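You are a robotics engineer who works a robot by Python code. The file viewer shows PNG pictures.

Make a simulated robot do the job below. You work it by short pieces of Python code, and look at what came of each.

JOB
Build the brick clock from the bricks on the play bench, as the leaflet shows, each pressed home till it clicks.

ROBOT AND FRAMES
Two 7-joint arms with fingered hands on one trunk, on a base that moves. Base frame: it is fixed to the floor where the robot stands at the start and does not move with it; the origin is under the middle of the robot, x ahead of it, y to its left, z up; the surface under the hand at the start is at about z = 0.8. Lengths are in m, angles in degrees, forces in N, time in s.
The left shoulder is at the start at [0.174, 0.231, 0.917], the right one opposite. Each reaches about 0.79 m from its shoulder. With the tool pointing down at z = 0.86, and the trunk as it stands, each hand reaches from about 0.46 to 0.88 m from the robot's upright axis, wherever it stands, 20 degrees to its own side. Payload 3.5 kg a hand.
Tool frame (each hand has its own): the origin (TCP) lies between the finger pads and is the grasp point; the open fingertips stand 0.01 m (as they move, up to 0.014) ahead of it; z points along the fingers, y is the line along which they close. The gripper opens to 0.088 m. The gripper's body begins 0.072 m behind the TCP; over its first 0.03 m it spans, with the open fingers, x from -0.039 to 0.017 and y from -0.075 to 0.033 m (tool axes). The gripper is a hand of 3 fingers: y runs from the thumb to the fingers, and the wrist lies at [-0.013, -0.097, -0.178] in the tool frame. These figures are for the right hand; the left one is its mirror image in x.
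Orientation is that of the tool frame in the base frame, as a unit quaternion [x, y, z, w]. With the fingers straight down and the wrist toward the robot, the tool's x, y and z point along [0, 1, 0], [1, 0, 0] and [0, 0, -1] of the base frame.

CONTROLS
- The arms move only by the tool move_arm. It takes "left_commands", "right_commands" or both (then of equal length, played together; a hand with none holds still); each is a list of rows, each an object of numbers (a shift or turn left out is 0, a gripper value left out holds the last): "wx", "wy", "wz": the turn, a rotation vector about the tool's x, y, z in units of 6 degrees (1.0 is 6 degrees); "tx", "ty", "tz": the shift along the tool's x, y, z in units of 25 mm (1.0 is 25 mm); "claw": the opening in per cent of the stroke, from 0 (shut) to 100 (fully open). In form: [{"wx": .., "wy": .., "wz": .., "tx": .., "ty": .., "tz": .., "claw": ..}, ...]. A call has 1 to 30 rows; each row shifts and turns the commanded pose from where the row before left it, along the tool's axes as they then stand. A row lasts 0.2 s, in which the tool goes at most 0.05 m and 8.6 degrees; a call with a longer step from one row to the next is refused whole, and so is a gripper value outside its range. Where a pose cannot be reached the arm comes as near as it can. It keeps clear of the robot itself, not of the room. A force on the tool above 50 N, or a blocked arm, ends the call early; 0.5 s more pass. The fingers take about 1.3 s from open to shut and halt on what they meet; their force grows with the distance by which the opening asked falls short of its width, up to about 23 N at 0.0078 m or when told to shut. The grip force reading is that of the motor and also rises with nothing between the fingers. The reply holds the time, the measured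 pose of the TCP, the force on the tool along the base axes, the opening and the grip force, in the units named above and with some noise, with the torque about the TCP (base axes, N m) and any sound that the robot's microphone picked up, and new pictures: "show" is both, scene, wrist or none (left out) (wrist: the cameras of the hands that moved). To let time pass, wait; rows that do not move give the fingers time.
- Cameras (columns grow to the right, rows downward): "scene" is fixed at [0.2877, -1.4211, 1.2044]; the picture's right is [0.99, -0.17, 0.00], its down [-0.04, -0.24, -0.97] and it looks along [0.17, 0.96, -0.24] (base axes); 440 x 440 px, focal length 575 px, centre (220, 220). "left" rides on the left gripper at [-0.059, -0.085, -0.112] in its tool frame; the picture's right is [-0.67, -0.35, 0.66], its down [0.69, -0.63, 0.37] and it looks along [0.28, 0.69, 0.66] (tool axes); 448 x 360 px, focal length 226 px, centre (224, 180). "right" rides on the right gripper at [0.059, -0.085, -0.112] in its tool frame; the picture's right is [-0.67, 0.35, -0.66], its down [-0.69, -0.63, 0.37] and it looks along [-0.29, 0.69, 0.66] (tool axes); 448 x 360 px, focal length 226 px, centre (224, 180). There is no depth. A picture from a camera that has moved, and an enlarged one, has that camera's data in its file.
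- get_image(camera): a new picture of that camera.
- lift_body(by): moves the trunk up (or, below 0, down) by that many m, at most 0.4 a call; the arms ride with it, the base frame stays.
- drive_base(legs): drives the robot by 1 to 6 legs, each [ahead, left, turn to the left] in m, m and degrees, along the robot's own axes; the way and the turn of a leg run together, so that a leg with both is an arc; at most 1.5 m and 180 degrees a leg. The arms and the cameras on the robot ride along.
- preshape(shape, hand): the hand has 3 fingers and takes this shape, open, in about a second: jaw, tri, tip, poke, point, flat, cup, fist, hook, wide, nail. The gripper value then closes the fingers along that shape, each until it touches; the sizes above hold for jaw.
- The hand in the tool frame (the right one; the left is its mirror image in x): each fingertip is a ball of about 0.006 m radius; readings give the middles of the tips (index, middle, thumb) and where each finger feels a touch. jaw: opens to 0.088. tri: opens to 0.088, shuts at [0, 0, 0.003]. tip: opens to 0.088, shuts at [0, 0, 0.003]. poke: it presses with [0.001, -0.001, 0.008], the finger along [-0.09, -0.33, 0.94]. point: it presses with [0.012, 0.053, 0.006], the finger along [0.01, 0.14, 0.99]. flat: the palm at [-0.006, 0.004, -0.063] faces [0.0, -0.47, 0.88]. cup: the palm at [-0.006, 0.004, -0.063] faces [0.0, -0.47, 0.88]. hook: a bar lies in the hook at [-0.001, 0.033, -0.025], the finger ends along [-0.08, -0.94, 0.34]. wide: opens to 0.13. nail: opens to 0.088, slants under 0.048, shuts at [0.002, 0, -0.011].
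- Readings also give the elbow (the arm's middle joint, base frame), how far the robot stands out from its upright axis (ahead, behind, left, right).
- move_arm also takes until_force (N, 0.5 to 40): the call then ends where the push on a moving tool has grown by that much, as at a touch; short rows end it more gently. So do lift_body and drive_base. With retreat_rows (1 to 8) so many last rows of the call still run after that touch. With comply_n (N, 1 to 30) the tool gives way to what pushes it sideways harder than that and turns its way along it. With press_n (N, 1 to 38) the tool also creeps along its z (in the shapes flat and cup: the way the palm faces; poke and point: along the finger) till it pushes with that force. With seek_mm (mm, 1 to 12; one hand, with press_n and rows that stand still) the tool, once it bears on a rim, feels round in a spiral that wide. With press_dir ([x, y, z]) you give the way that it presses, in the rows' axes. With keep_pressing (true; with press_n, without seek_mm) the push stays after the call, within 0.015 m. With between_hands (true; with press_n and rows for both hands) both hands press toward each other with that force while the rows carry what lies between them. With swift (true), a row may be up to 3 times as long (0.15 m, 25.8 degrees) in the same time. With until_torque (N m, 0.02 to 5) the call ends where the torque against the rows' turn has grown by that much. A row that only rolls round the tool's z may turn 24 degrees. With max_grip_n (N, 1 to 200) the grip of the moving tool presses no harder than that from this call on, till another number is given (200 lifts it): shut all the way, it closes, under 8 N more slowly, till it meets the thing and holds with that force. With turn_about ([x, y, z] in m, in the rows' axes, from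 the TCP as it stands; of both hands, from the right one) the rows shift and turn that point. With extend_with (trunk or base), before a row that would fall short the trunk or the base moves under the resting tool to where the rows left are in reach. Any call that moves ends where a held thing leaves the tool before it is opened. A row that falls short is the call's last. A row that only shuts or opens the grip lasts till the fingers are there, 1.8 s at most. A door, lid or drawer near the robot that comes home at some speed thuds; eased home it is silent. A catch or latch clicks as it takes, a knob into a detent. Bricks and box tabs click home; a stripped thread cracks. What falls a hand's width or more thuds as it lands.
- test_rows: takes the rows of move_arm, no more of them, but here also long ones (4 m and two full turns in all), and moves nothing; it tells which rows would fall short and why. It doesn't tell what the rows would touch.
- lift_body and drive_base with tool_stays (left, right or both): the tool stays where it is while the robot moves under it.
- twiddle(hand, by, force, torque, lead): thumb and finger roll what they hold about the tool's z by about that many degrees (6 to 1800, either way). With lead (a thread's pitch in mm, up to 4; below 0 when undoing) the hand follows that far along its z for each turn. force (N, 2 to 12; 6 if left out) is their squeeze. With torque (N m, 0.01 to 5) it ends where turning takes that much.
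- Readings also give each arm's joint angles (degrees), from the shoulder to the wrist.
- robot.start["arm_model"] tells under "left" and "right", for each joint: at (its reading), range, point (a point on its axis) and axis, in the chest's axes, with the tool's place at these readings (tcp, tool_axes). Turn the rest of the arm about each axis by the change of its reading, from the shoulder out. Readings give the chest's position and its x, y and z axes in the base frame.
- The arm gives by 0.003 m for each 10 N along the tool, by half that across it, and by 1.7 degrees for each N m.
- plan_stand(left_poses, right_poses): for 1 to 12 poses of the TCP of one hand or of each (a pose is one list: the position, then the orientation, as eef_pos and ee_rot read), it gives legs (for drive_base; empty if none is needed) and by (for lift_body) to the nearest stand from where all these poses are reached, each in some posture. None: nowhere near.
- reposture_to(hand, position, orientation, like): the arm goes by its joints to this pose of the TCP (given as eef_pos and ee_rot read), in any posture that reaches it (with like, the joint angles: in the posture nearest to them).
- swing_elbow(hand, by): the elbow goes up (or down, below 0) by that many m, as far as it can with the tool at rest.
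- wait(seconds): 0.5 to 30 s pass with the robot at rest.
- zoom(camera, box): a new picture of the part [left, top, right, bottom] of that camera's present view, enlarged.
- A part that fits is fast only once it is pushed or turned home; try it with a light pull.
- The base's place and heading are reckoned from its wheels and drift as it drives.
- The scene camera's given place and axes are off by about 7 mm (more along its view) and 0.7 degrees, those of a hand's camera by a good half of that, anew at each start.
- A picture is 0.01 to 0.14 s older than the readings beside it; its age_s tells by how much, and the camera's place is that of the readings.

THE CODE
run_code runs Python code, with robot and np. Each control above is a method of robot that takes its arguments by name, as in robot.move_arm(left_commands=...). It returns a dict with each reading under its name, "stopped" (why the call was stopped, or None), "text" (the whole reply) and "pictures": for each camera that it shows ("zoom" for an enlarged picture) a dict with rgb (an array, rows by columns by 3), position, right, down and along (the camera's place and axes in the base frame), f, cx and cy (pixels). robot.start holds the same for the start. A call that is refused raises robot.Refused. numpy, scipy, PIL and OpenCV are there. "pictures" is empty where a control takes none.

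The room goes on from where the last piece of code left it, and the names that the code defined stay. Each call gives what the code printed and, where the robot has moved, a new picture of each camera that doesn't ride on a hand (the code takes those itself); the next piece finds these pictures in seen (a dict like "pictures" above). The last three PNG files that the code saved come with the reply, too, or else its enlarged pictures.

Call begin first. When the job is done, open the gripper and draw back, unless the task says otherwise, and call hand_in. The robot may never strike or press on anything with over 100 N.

Request:
begin()

```text
The code runs in /workdir/runs/start0.
clock: 0.0
left_eef_pos: [0.4461, 0.268, 1.0188]
left_ee_rot: [0.707, 0.708, 0.0, -0.001]
left_wrist_force: [-0.8, -0.1, -0.4]
left_ft_torque: [-0.01, 0.01, -0.02]
left_opening: 0.0878
left_finger_force: 0.1
left_shape: jaw
left_fingertips: [[-0.0052, 0.049, 0.0029], [0.0088, 0.049, 0.0038], [-0.0003, -0.0497, 0.0015]]
left_joint angles: [124.8, 98.0, -34.6, 122.7, 158.7, -139.0, 112.4]
left_elbow: [0.2732, 0.5013, 1.0254]
right_eef_pos: [0.5337, -0.2308, 1.0861]
right_ee_rot: [0.707, 0.708, -0.001, 0.0]
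right_wrist_force: [0.2, 0.0, -0.2]
right_ft_torque: [0.0, -0.01, 0.01]
right_opening: 0.0874
right_finger_force: 0.0
right_shape: jaw
right_fingertips: [[0.0051, 0.0486, 0.0023], [-0.0088, 0.0493, 0.0026], [0.0003, -0.0498, 0.0005]]
right_joint angles: [146.3, 80.6, -59.0, 97.5, 148.8, -139.8, 104.4]
right_elbow: [0.3365, -0.4335, 1.0763]
trunk travel left (down, up): [-0.025, 0.43]
robot x, y, heading: [-0.0014, 0.0018, 0.0]
stands out: [0.598, 0.249, 0.565, 0.507]
chest position: [0.114, 0.0004, 0.9156]
chest axes: [[0.8841, -0.0001, -0.4673], [0.0, 1.0, -0.0002], [0.4673, 0.0002, 0.8841]]
at 0 s; pictures: scene
```

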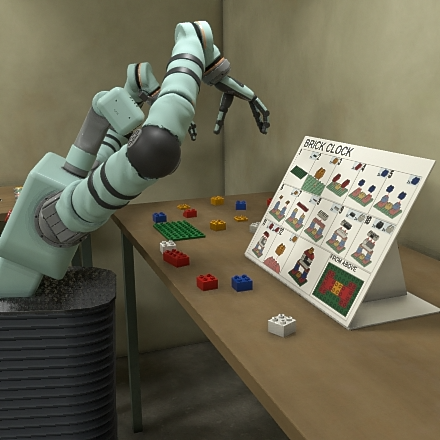

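```python
from PIL import Image
import json
def save(p,name,scale=1):
    im=Image.fromarray(np.asarray(p['rgb']).astype(np.uint8))
    if scale!=1: im=im.resize((int(im.width*scale),int(im.height*scale)),Image.LANCZOS)
    im.save(name)
print(robot.start.keys())
print(robot.start['arm_model'])
r=robot.zoom(camera='scene',box=[240,125,440,335]); print(r['text']); save(r['pictures']['zoom'],'a.png')
print({k:(v if k!='rgb' else v.shape) for k,v in r['pictures']['zoom'].items()})
r=robot.get_image(camera='left'); save(r['pictures']['left'],'b.png',2); L0=r['pictures']['left']
r=robot.get_image(camera='right'); save(r['pictures']['right'],'c.png',2); R0=r['pictures']['right']
```

```text
dict_keys(['stopped', 'text', 'clock', 'left_eef_pos', 'left_ee_rot', 'left_wrist_force', 'left_ft_torque', 'left_opening', 'left_finger_force', 'left_shape', 'left_fingertips', 'left_joint angles', 'left_elbow', 'right_eef_pos', 'right_ee_rot', 'right_wrist_force', 'right_ft_torque', 'right_opening', 'right_finger_force', 'right_shape', 'right_fingertips', 'right_joint angles', 'right_elbow', 'trunk travel left (down, up)', 'robot x, y, heading', 'stands out', 'chest position', 'chest axes', 'pictures', 'arm_model'])
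{'left': {'at': [124.82, 98.0, -34.62, 122.65, 158.7, -139.0, 112.43], 'range': [[-66.0, 170.0], [-23.0, 147.0], [-147.0, 147.0], [2.0, 144.0], [-164.0, 164.0], [-164.0, 164.0], [-172.0, 172.0]], 'point': [[0.0351, 0.1728, -0.0004], [0.0513, 0.2309, 0.0296], [0.063, 0.3137, 0.0639], [0.0898, 0.4958, 0.1706], [0.0853, 0.4376, 0.2467], [0.0694, 0.2791, 0.3582], [0.1193, 0.2791, 0.3351]], 'axis': [[0.0016, -0.9553, -0.2957], [-0.5749, -0.2428, 0.7813], [-0.1291, -0.9161, -0.3797], [0.9915, -0.1247, -0.0363], [0.0815, 0.8151, -0.5735], [-0.791, 0.3303, -0.515], [-0.9068, -0.0002, 0.4215]], 'slides': [False, False, False, False, False, False, False], 'tcp': [0.2386, 0.2665, 0.2469], 'tool_axes': [[-0.0002, 1.0, 0.0], [0.8824, 0.0002, 0.4706], [0.4706, 0.0001, -0.8824]]}, 'right': {'at': [146.32, 80.57, -59.01, 97.49, 148.75, -139.76, 104.37], 'range': [[-66.0, 170.0], [-23.0, 147.0], [-147.0, 147.0], [2.0, 144.0], [-164.0, 164.0], [-164.0, 164.0], [-172.0, 172.0]], 'point': [[0.0352, -0.1732, -0.0004], [0.046, -0.2298, 0.0345], [0.0682, -0.297, 0.0906], [0.1197, -0.4354, 0.2438], [0.1232, -0.3874, 0.3268], [0.1155, -0.2452, 0.4592], [0.1654, -0.2452, 0.436]], 'axis': [[-0.0014, -0.9554, 0.2953], [0.8348, -0.1637, -0.5257], [0.2455, -0.744, 0.6215], [-0.9694, -0.1932, 0.1516], [-0.0393, 0.7312, 0.681], [0.8069, 0.2149, 0.5502], [0.907, 0.0003, -0.4211]], 'slides': [False, False, False, False, False, False, False], 'tcp': [0.2847, -0.2325, 0.3479], 'tool_axes': [[-0.0001, 1.0, 0.0003], [0.8822, 0.0, 0.4709], [0.4709, 0.0003, -0.8822]]}}
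2.10 times; it has an f, cx and cy of its own
{'position': array([ 0.2877, -1.4211,  1.2044]), 'right': array([ 0.9851, -0.1723,  0.    ]), 'down': array([-0.0421, -0.2405, -0.9697]), 'along': array([ 0.167 ,  0.9552, -0.2442]), 'f': 1204.2, 'cx': -21.0, 'cy': 199.0, 'age_s': 0.02, 'rgb': (440, 440, 3)}
at 0 s; pictures: a.png, b.png, c.png
```

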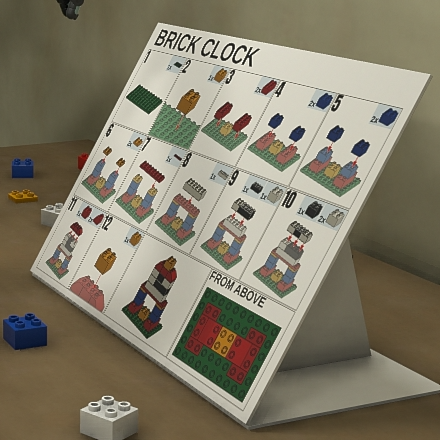

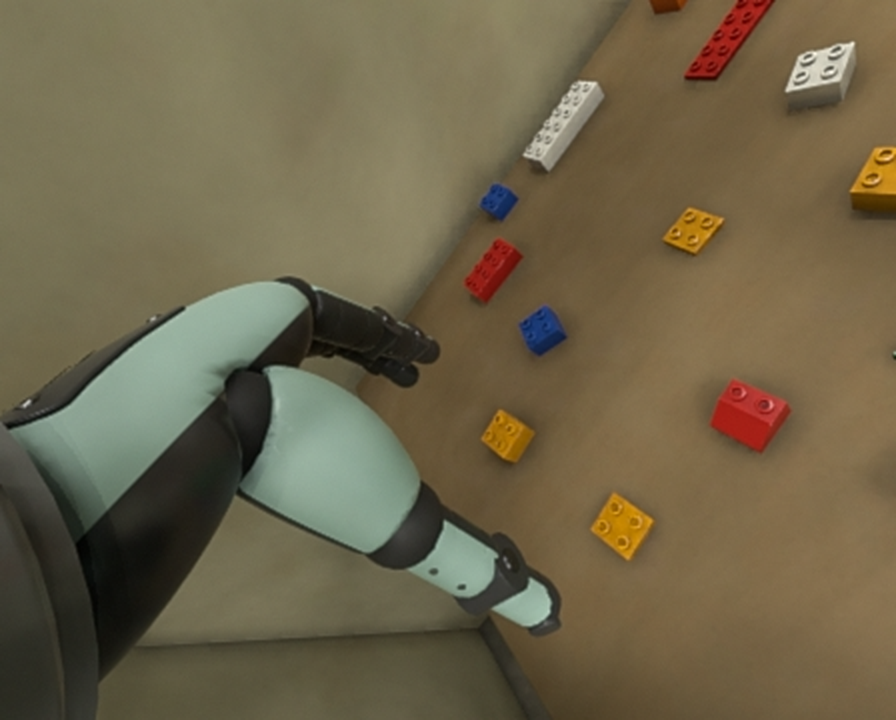

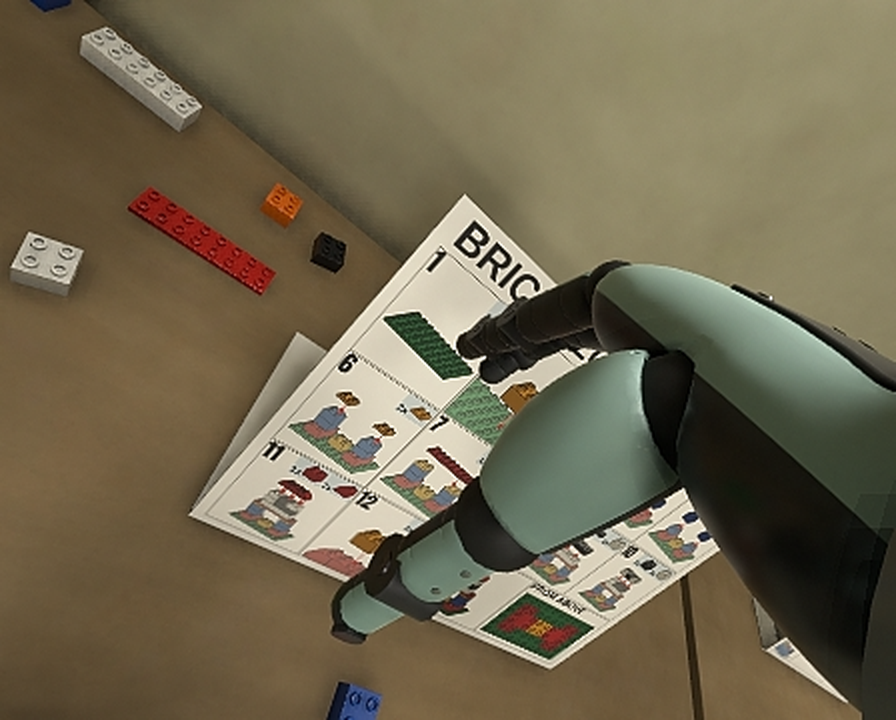

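```python
import cv2
def mosaic(cam,box,tile=73,S=6):
    l,t,r_,b=box
    W=(r_-l)*S;H=(b-t)*S
    out=np.zeros((H,W,3),np.uint8)
    base=None
    for y in range(t,b,tile-3):
        for x in range(l,r_,tile-3):
            lim=(440,440) if cam=='scene' else (448,360)
            th=tile if cam=='scene' else tile
            x0=min(x,lim[0]-tile);y0=min(y,lim[1]-th)
            p=robot.zoom(camera=cam,box=[x0,y0,x0+tile,y0+th])['pictures']['zoom']
            f0,cx0,cy0=(575,220,220) if cam=='scene' else (226,224,180)
            k=p['f']/f0
            # zoom px u = k*(u0-cx0)+cx ; out U=(u0-l)*S
            a=S/k
            M=np.array([[a,0,(-p['cx']/k+cx0-l)*S],[0,a,(-p['cy']/k+cy0-t)*S]])
            im=np.asarray(p['rgb']).astype(np.uint8)
            w=cv2.warpAffine(im,M,(W,H),flags=cv2.INTER_CUBIC)
            m=np.zeros(im.shape[:2],np.uint8); m[2:-2,2:-2]=1
            m=cv2.warpAffine(m,M,(W,H),flags=cv2.INTER_NEAREST)
            out[m>0]=w[m>0]
    return out
import time
t0=time.time()
M=mosaic('scene',[235,125,440,335])
print(time.time()-t0)
Image.fromarray(M).save('a.png')
```

```text
3.625946521759033
at 0 s; pictures: a.png
```

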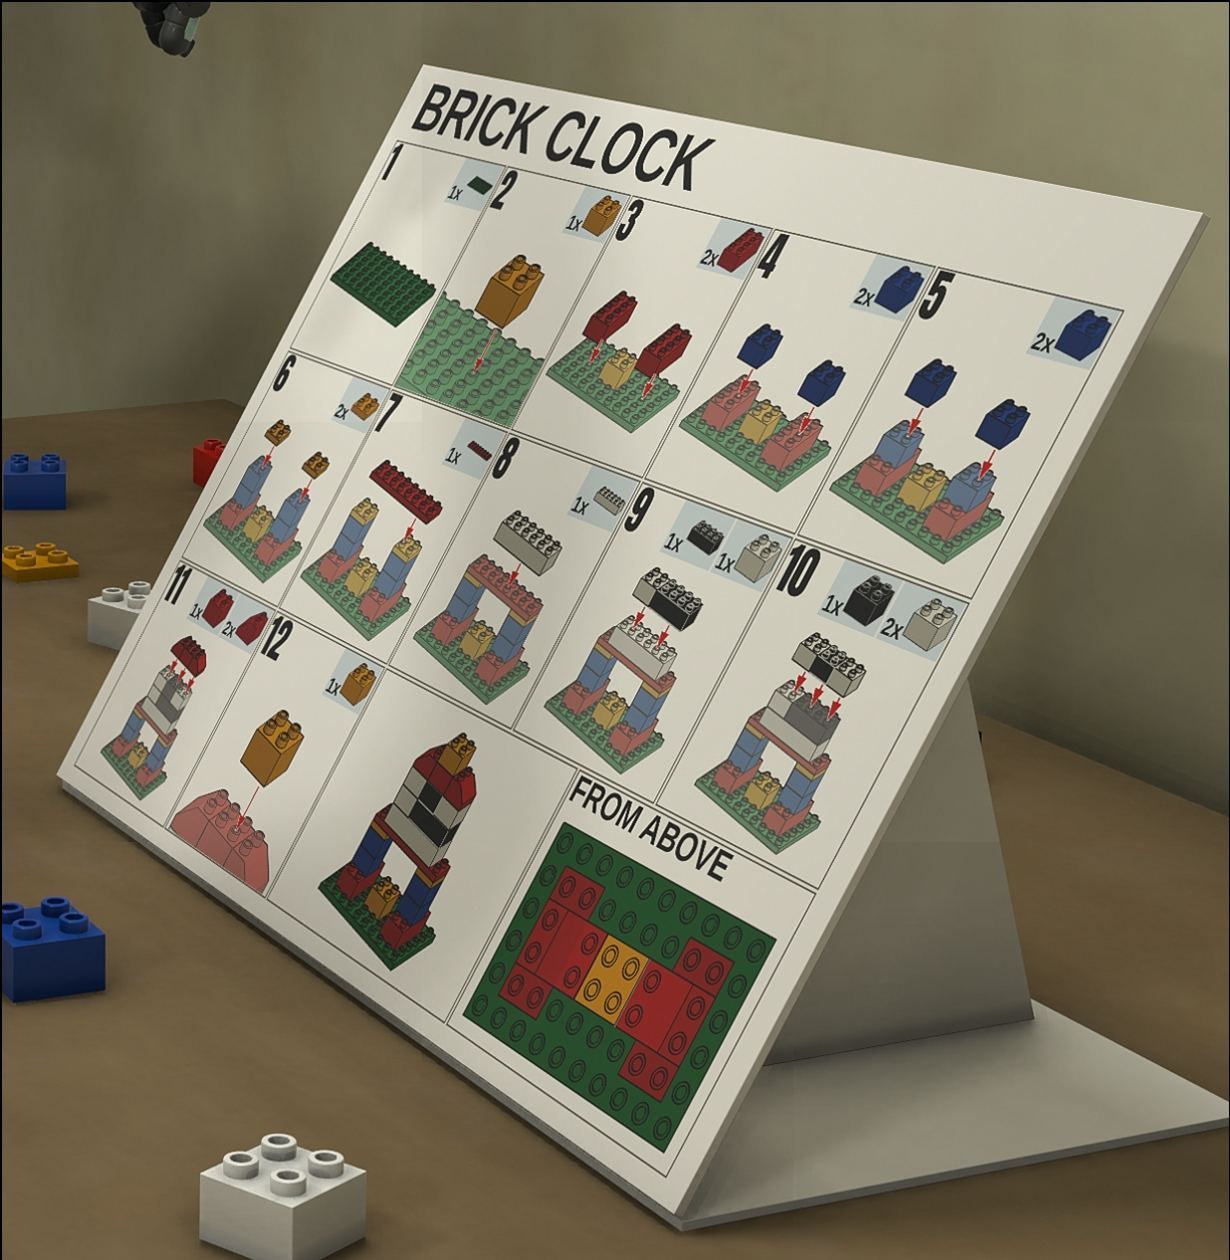

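```python
src=np.float32([[424,65],[1203,213],[679,1216],[57,775]])
dst=np.float32([[0,0],[2200,0],[2200,1600],[0,1600]])
Hh=cv2.getPerspectiveTransform(src,dst)
LF=cv2.warpPerspective(M,Hh,(2200,1600),flags=cv2.INTER_CUBIC)
Image.fromarray(LF[:, :1320]).save('a.png')
Image.fromarray(LF[:, 880:]).save('b.png')
M2=mosaic('scene',[110,180,320,350])
Image.fromarray(M2).save('c.png')
```

```text
at 0 s; pictures: a.png, b.png, c.png
```

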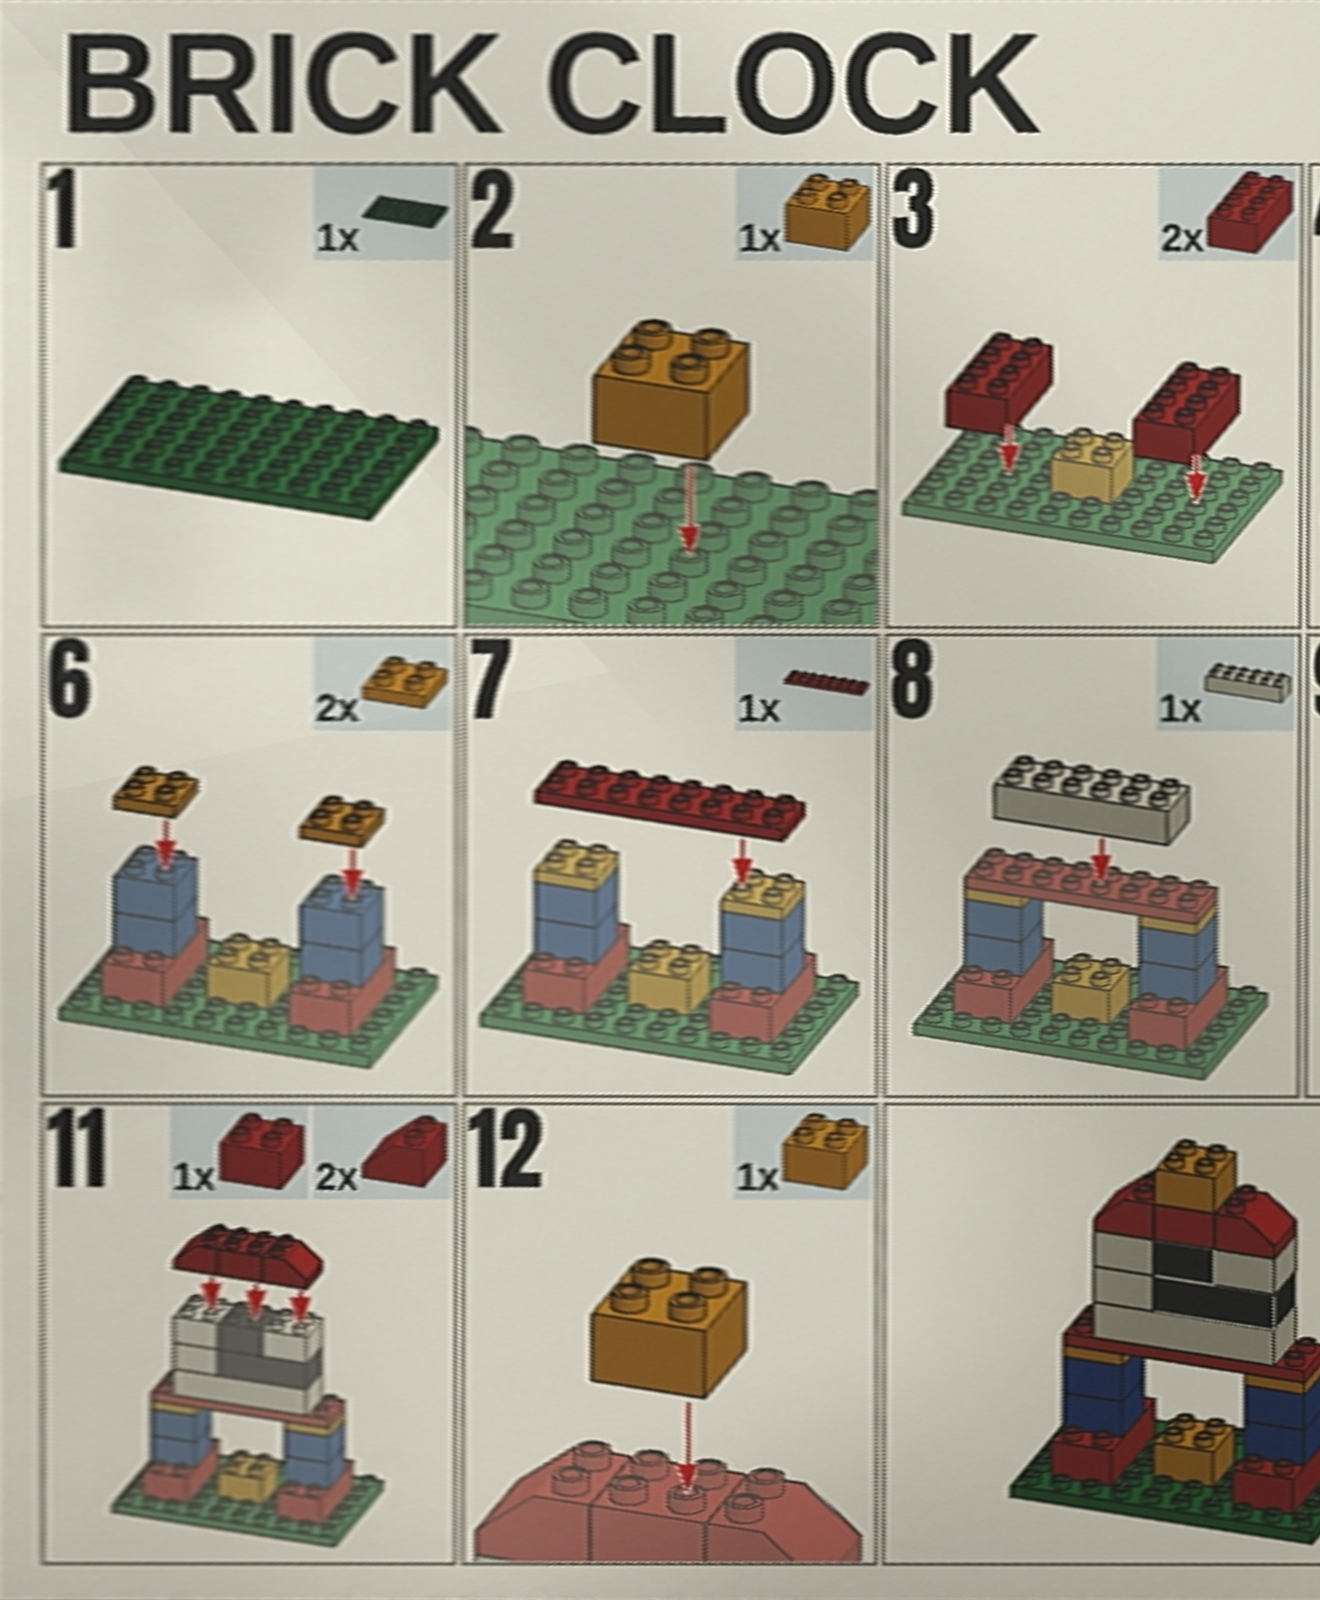

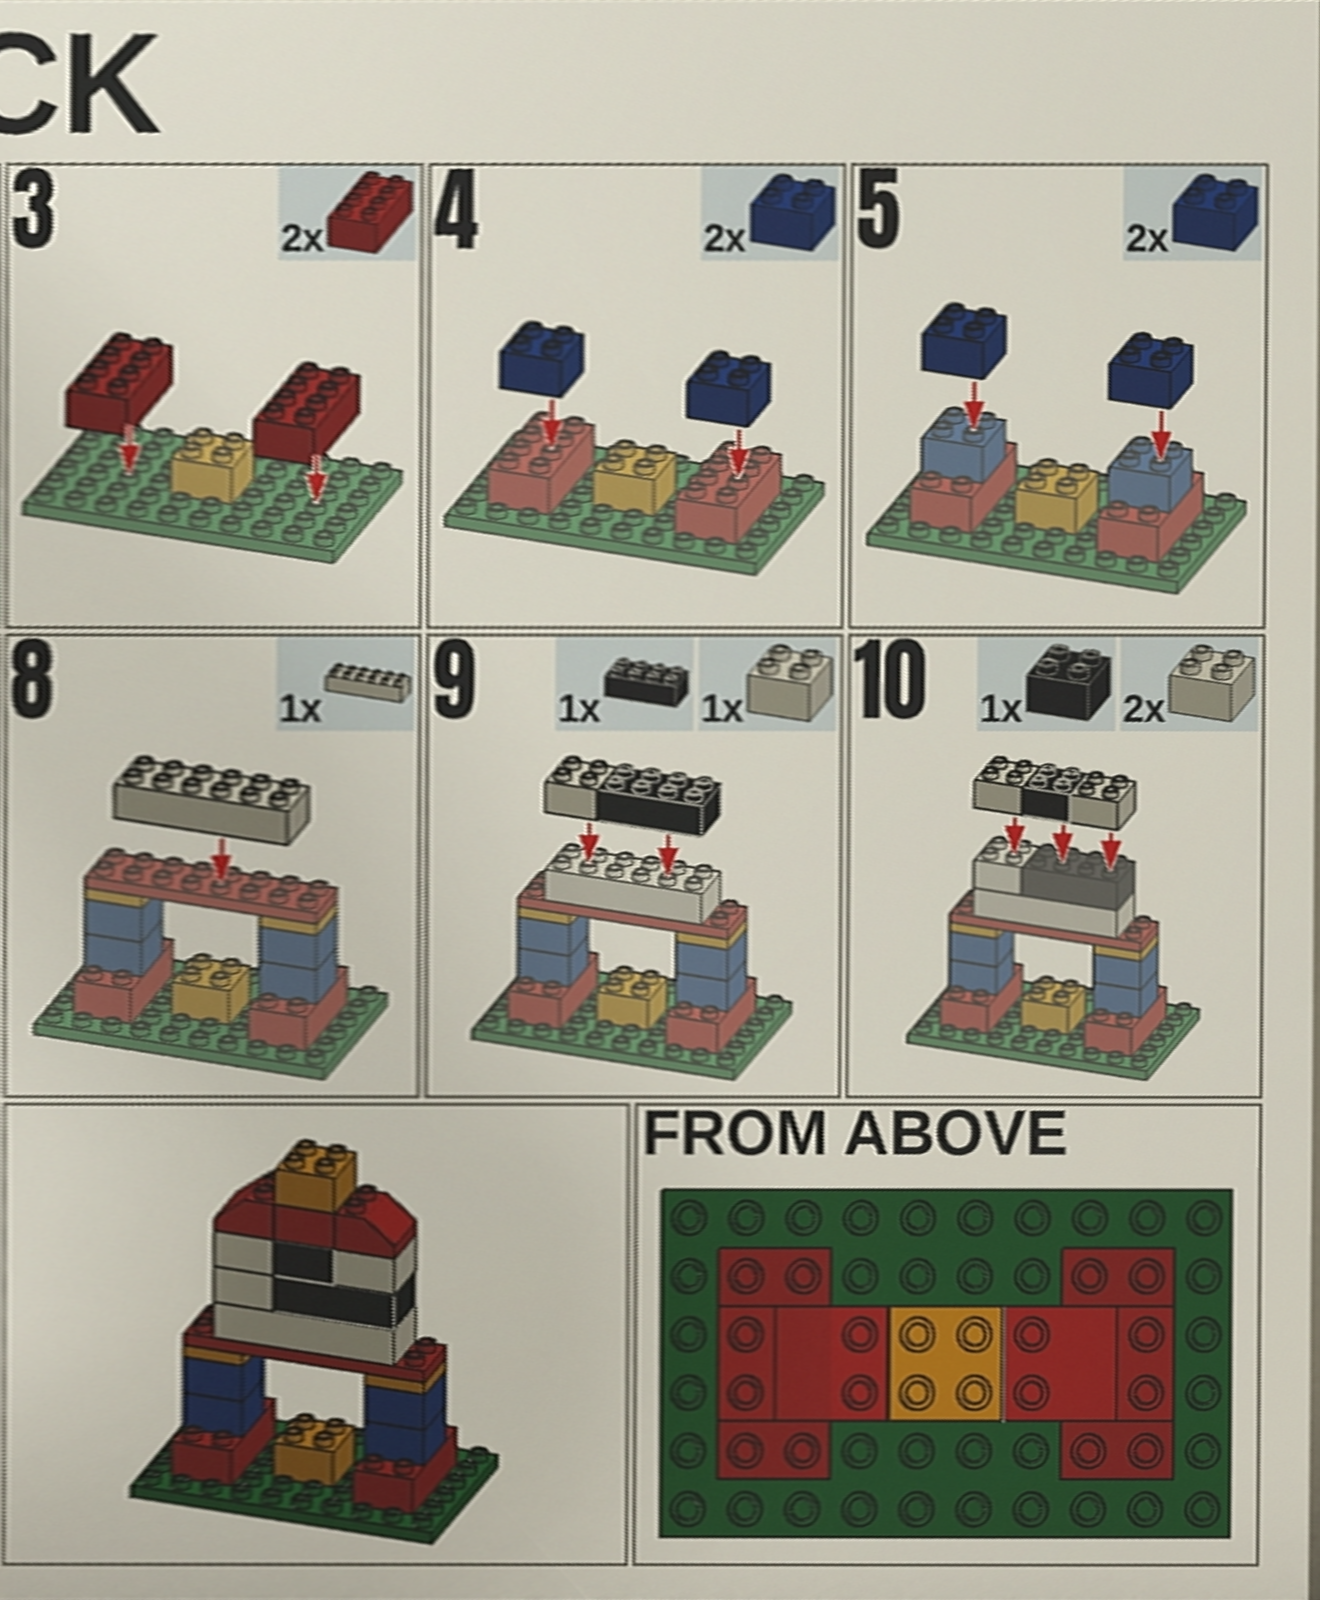

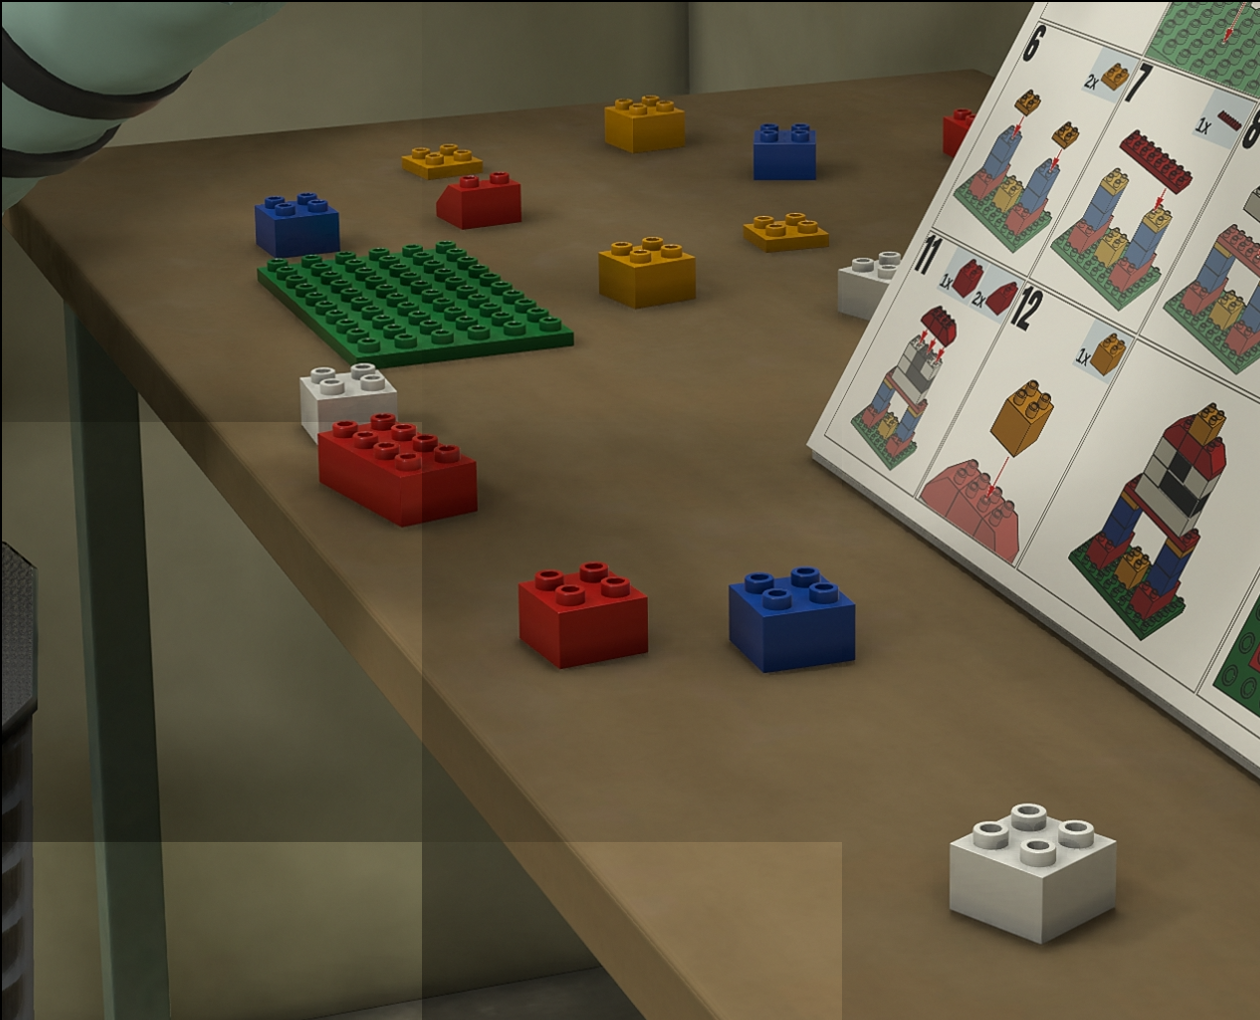

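```python
def mosaic2(cam,box,S=3):
    # generic mosaic; returns picture dict
    l,t,r_,b=box
    lim=(440,440) if cam=='scene' else (448,360)
    f0,cx0,cy0=(575,220,220) if cam=='scene' else (226,224,180)
    tw=int(lim[0]/S); th=int(lim[1]/S)
    W=int((r_-l)*S);H=int((b-t)*S)
    out=np.zeros((H,W,3),np.uint8)
    ys=[t] if b-t<=th else np.linspace(t,b-th,int(np.ceil((b-t-2)/(th-2)))).round().astype(int)
    xs=[l] if r_-l<=tw else np.linspace(l,r_-tw,int(np.ceil((r_-l-2)/(tw-2)))).round().astype(int)
    for y in ys:
        for x in xs:
            x0=int(min(x,lim[0]-tw));y0=int(min(y,lim[1]-th))
            p=robot.zoom(camera=cam,box=[x0,y0,x0+tw,y0+th])['pictures']['zoom']
            k=p['f']/f0
            a=S/k
            Mx=np.array([[a,0,(-p['cx']/k+cx0-l)*S],[0,a,(-p['cy']/k+cy0-t)*S]])
            im=np.asarray(p['rgb']).astype(np.uint8)
            w=cv2.warpAffine(im,Mx,(W,H),flags=cv2.INTER_CUBIC,borderMode=cv2.BORDER_REPLICATE)
            m=np.ones(im.shape[:2],np.uint8)
            m=cv2.warpAffine(m,Mx,(W,H),flags=cv2.INTER_NEAREST)
            out[m>0]=w[m>0]
    q=dict(p); q['rgb']=out; q['f']=f0*S; q['cx']=(cx0-l)*S; q['cy']=(cy0-t)*S
    return q
S0=mosaic2('scene',[0,0,440,440],3); save(S0,'a.png')
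p=robot.zoom(camera='left',box=[200,0,448,200])['pictures']['zoom']; print({k:(v if k!='rgb' else v.shape) for k,v in p.items()})
p=robot.zoom(camera='left',box=[200,0,300,100])['pictures']['zoom']; print({k:(v if k!='rgb' else v.shape) for k,v in p.items()})
L0=mosaic2('left',[0,0,448,360],3); save(L0,'b.png')
R0=mosaic2('right',[0,0,448,360],3); save(R0,'c.png')
```

```text
{'position': array([0.3609, 0.2082, 1.1301]), 'right': array([-0.3504, -0.6691, -0.6555]), 'down': array([-0.6291,  0.6866, -0.3645]), 'along': array([ 0.6939,  0.2846, -0.6614]), 'f': 406.6, 'cx': 44.8, 'cy': 324.0, 'age_s': 0.041, 'rgb': (360, 448, 3)}
{'position': array([0.3609, 0.2082, 1.1301]), 'right': array([-0.3504, -0.6691, -0.6555]), 'down': array([-0.6291,  0.6866, -0.3645]), 'along': array([ 0.6939,  0.2846, -0.6614]), 'f': 813.2, 'cx': 130.4, 'cy': 648.0, 'age_s': 0.041, 'rgb': (360, 448, 3)}
at 0 s; pictures: a.png, b.png, c.png
```

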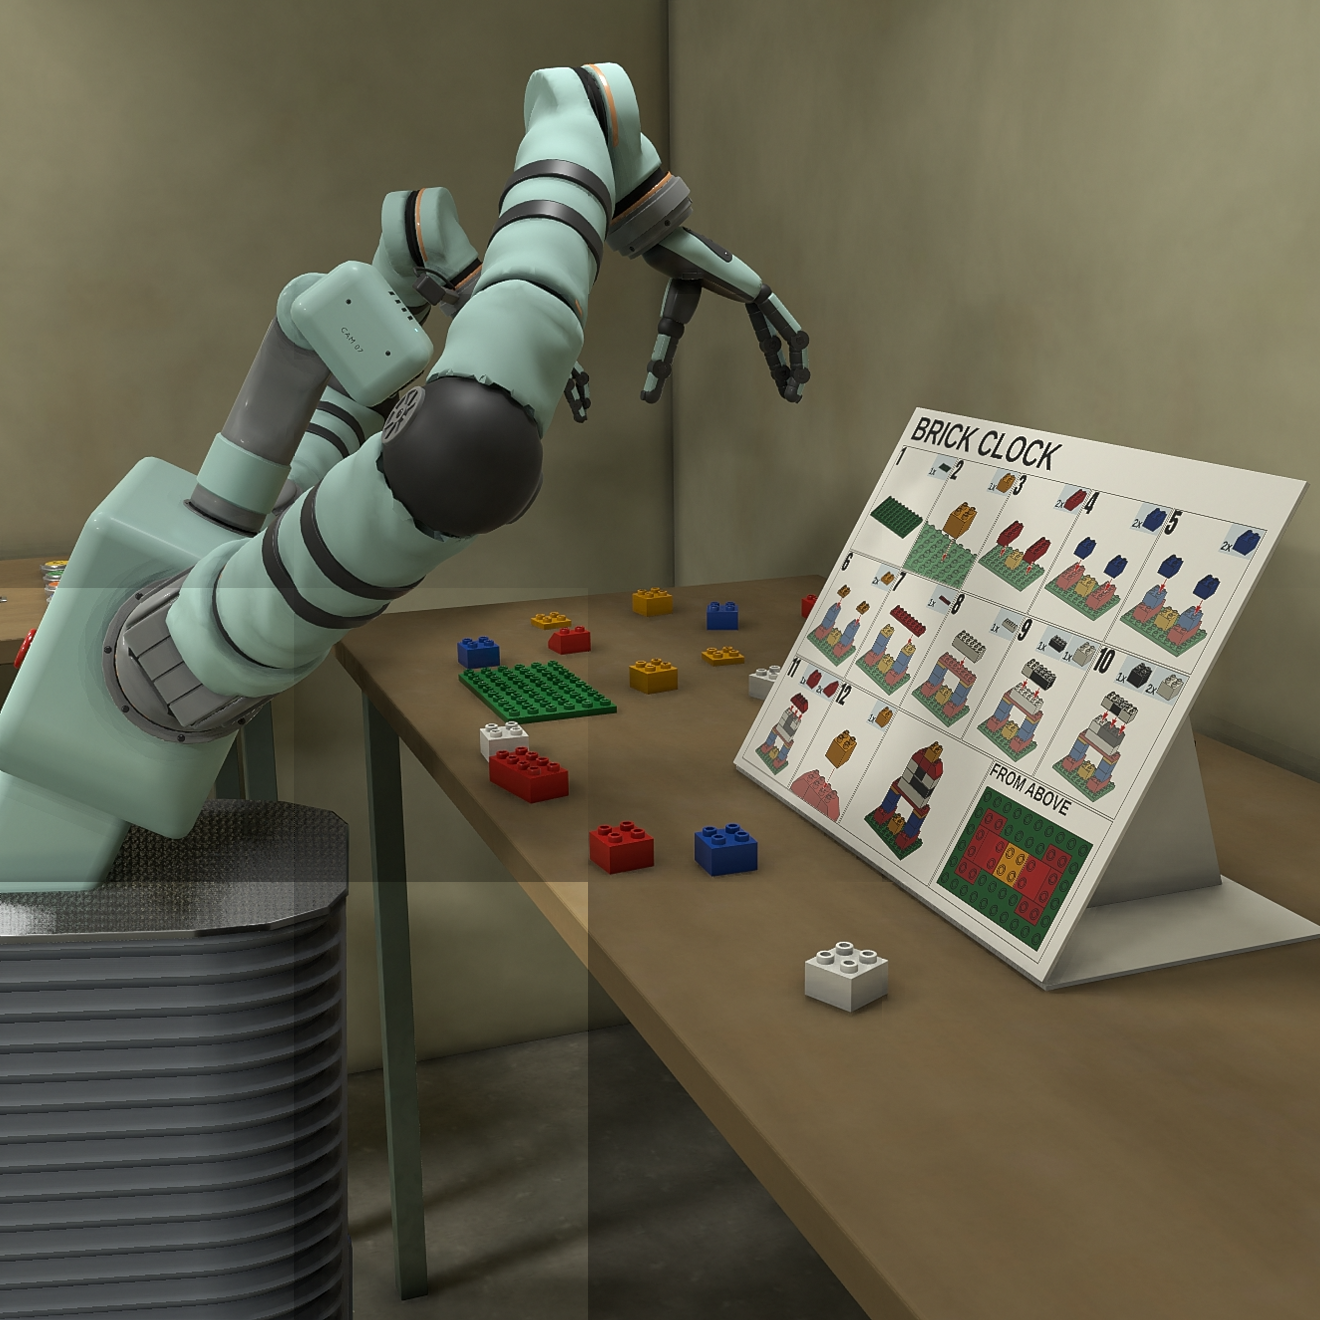

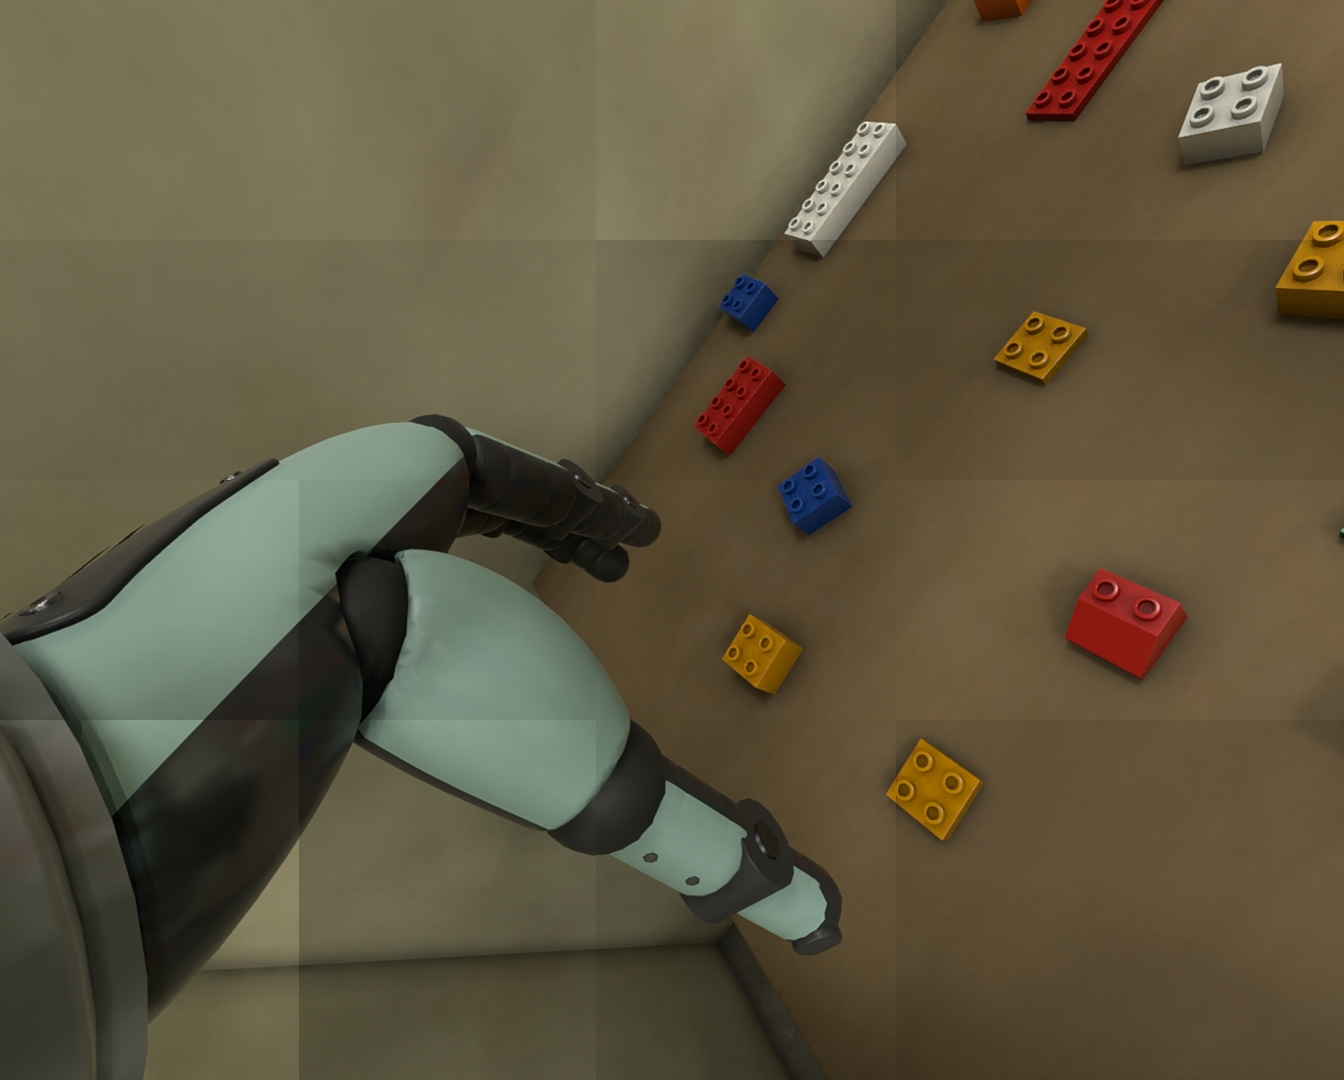

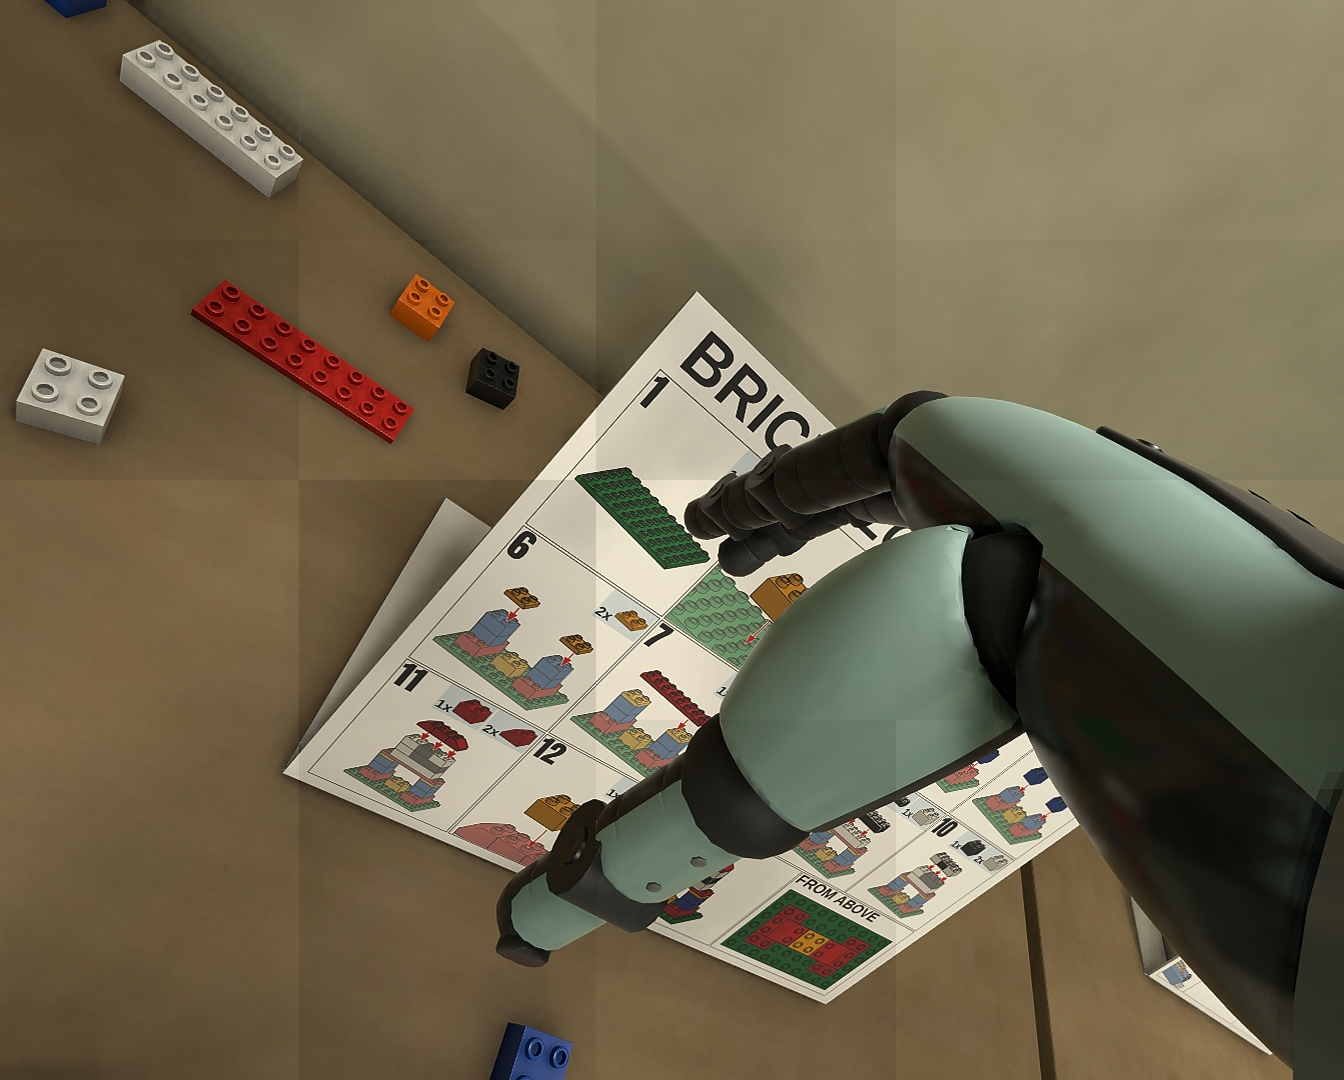

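```python
from scipy.spatial.transform import Rotation as Rot
def proj(p,X):
    X=np.asarray(X,float); d=X-np.asarray(p['position'])
    z=d@np.asarray(p['along'])
    return np.stack([p['cx']+p['f']*(d@np.asarray(p['right']))/z, p['cy']+p['f']*(d@np.asarray(p['down']))/z],-1),z
def ray(p,u,v):
    d=np.asarray(p['along'])+(u-p['cx'])/p['f']*np.asarray(p['right'])+(v-p['cy'])/p['f']*np.asarray(p['down'])
    return np.asarray(p['position']),d/np.linalg.norm(d)
def hit(p,u,v,z):
    o,d=ray(p,u,v); return o+d*(z-o[2])/d[2]
def ortho(p,z,xr,yr,res=0.001,grid=0.05):
    xs=np.arange(xr[1],xr[0],-res); ys=np.arange(yr[1],yr[0],-res)
    X,Y=np.meshgrid(xs,ys,indexing='ij')
    uv,d=proj(p,np.stack([X,Y,np.full_like(X,z)],-1))
    uv=uv-0.5; uv[d<0]=-100
    im=cv2.remap(np.asarray(p['rgb']).astype(np.uint8),uv[...,0].astype(np.float32),uv[...,1].astype(np.float32),cv2.INTER_CUBIC)
    im=np.ascontiguousarray(im)
    if grid:
        for gx in np.arange(np.ceil(xr[0]/grid)*grid,xr[1],grid):
            r_=int(round((xr[1]-gx)/res)); im[r_:r_+1,::3]=(255,255,255); cv2.putText(im,'%.2f'%gx,(0,r_),0,0.4,(0,255,255),1)
        for gy in np.arange(np.ceil(yr[0]/grid)*grid,yr[1],grid):
            c=int(round((yr[1]-gy)/res)); im[::3,c:c+1]=(255,255,255); cv2.putText(im,'%.2f'%gy,(c,12),0,0.4,(0,255,255),1)
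    return im
for p,n in((S0,'a'),(L0,'b'),(R0,'c')):
    Image.fromarray(ortho(p,0.81,(0.3,1.1),(-0.8,0.7),0.0012,0.1)).save(n+'.png')
```

```text
at 0 s; pictures: a.png, b.png, c.png
```

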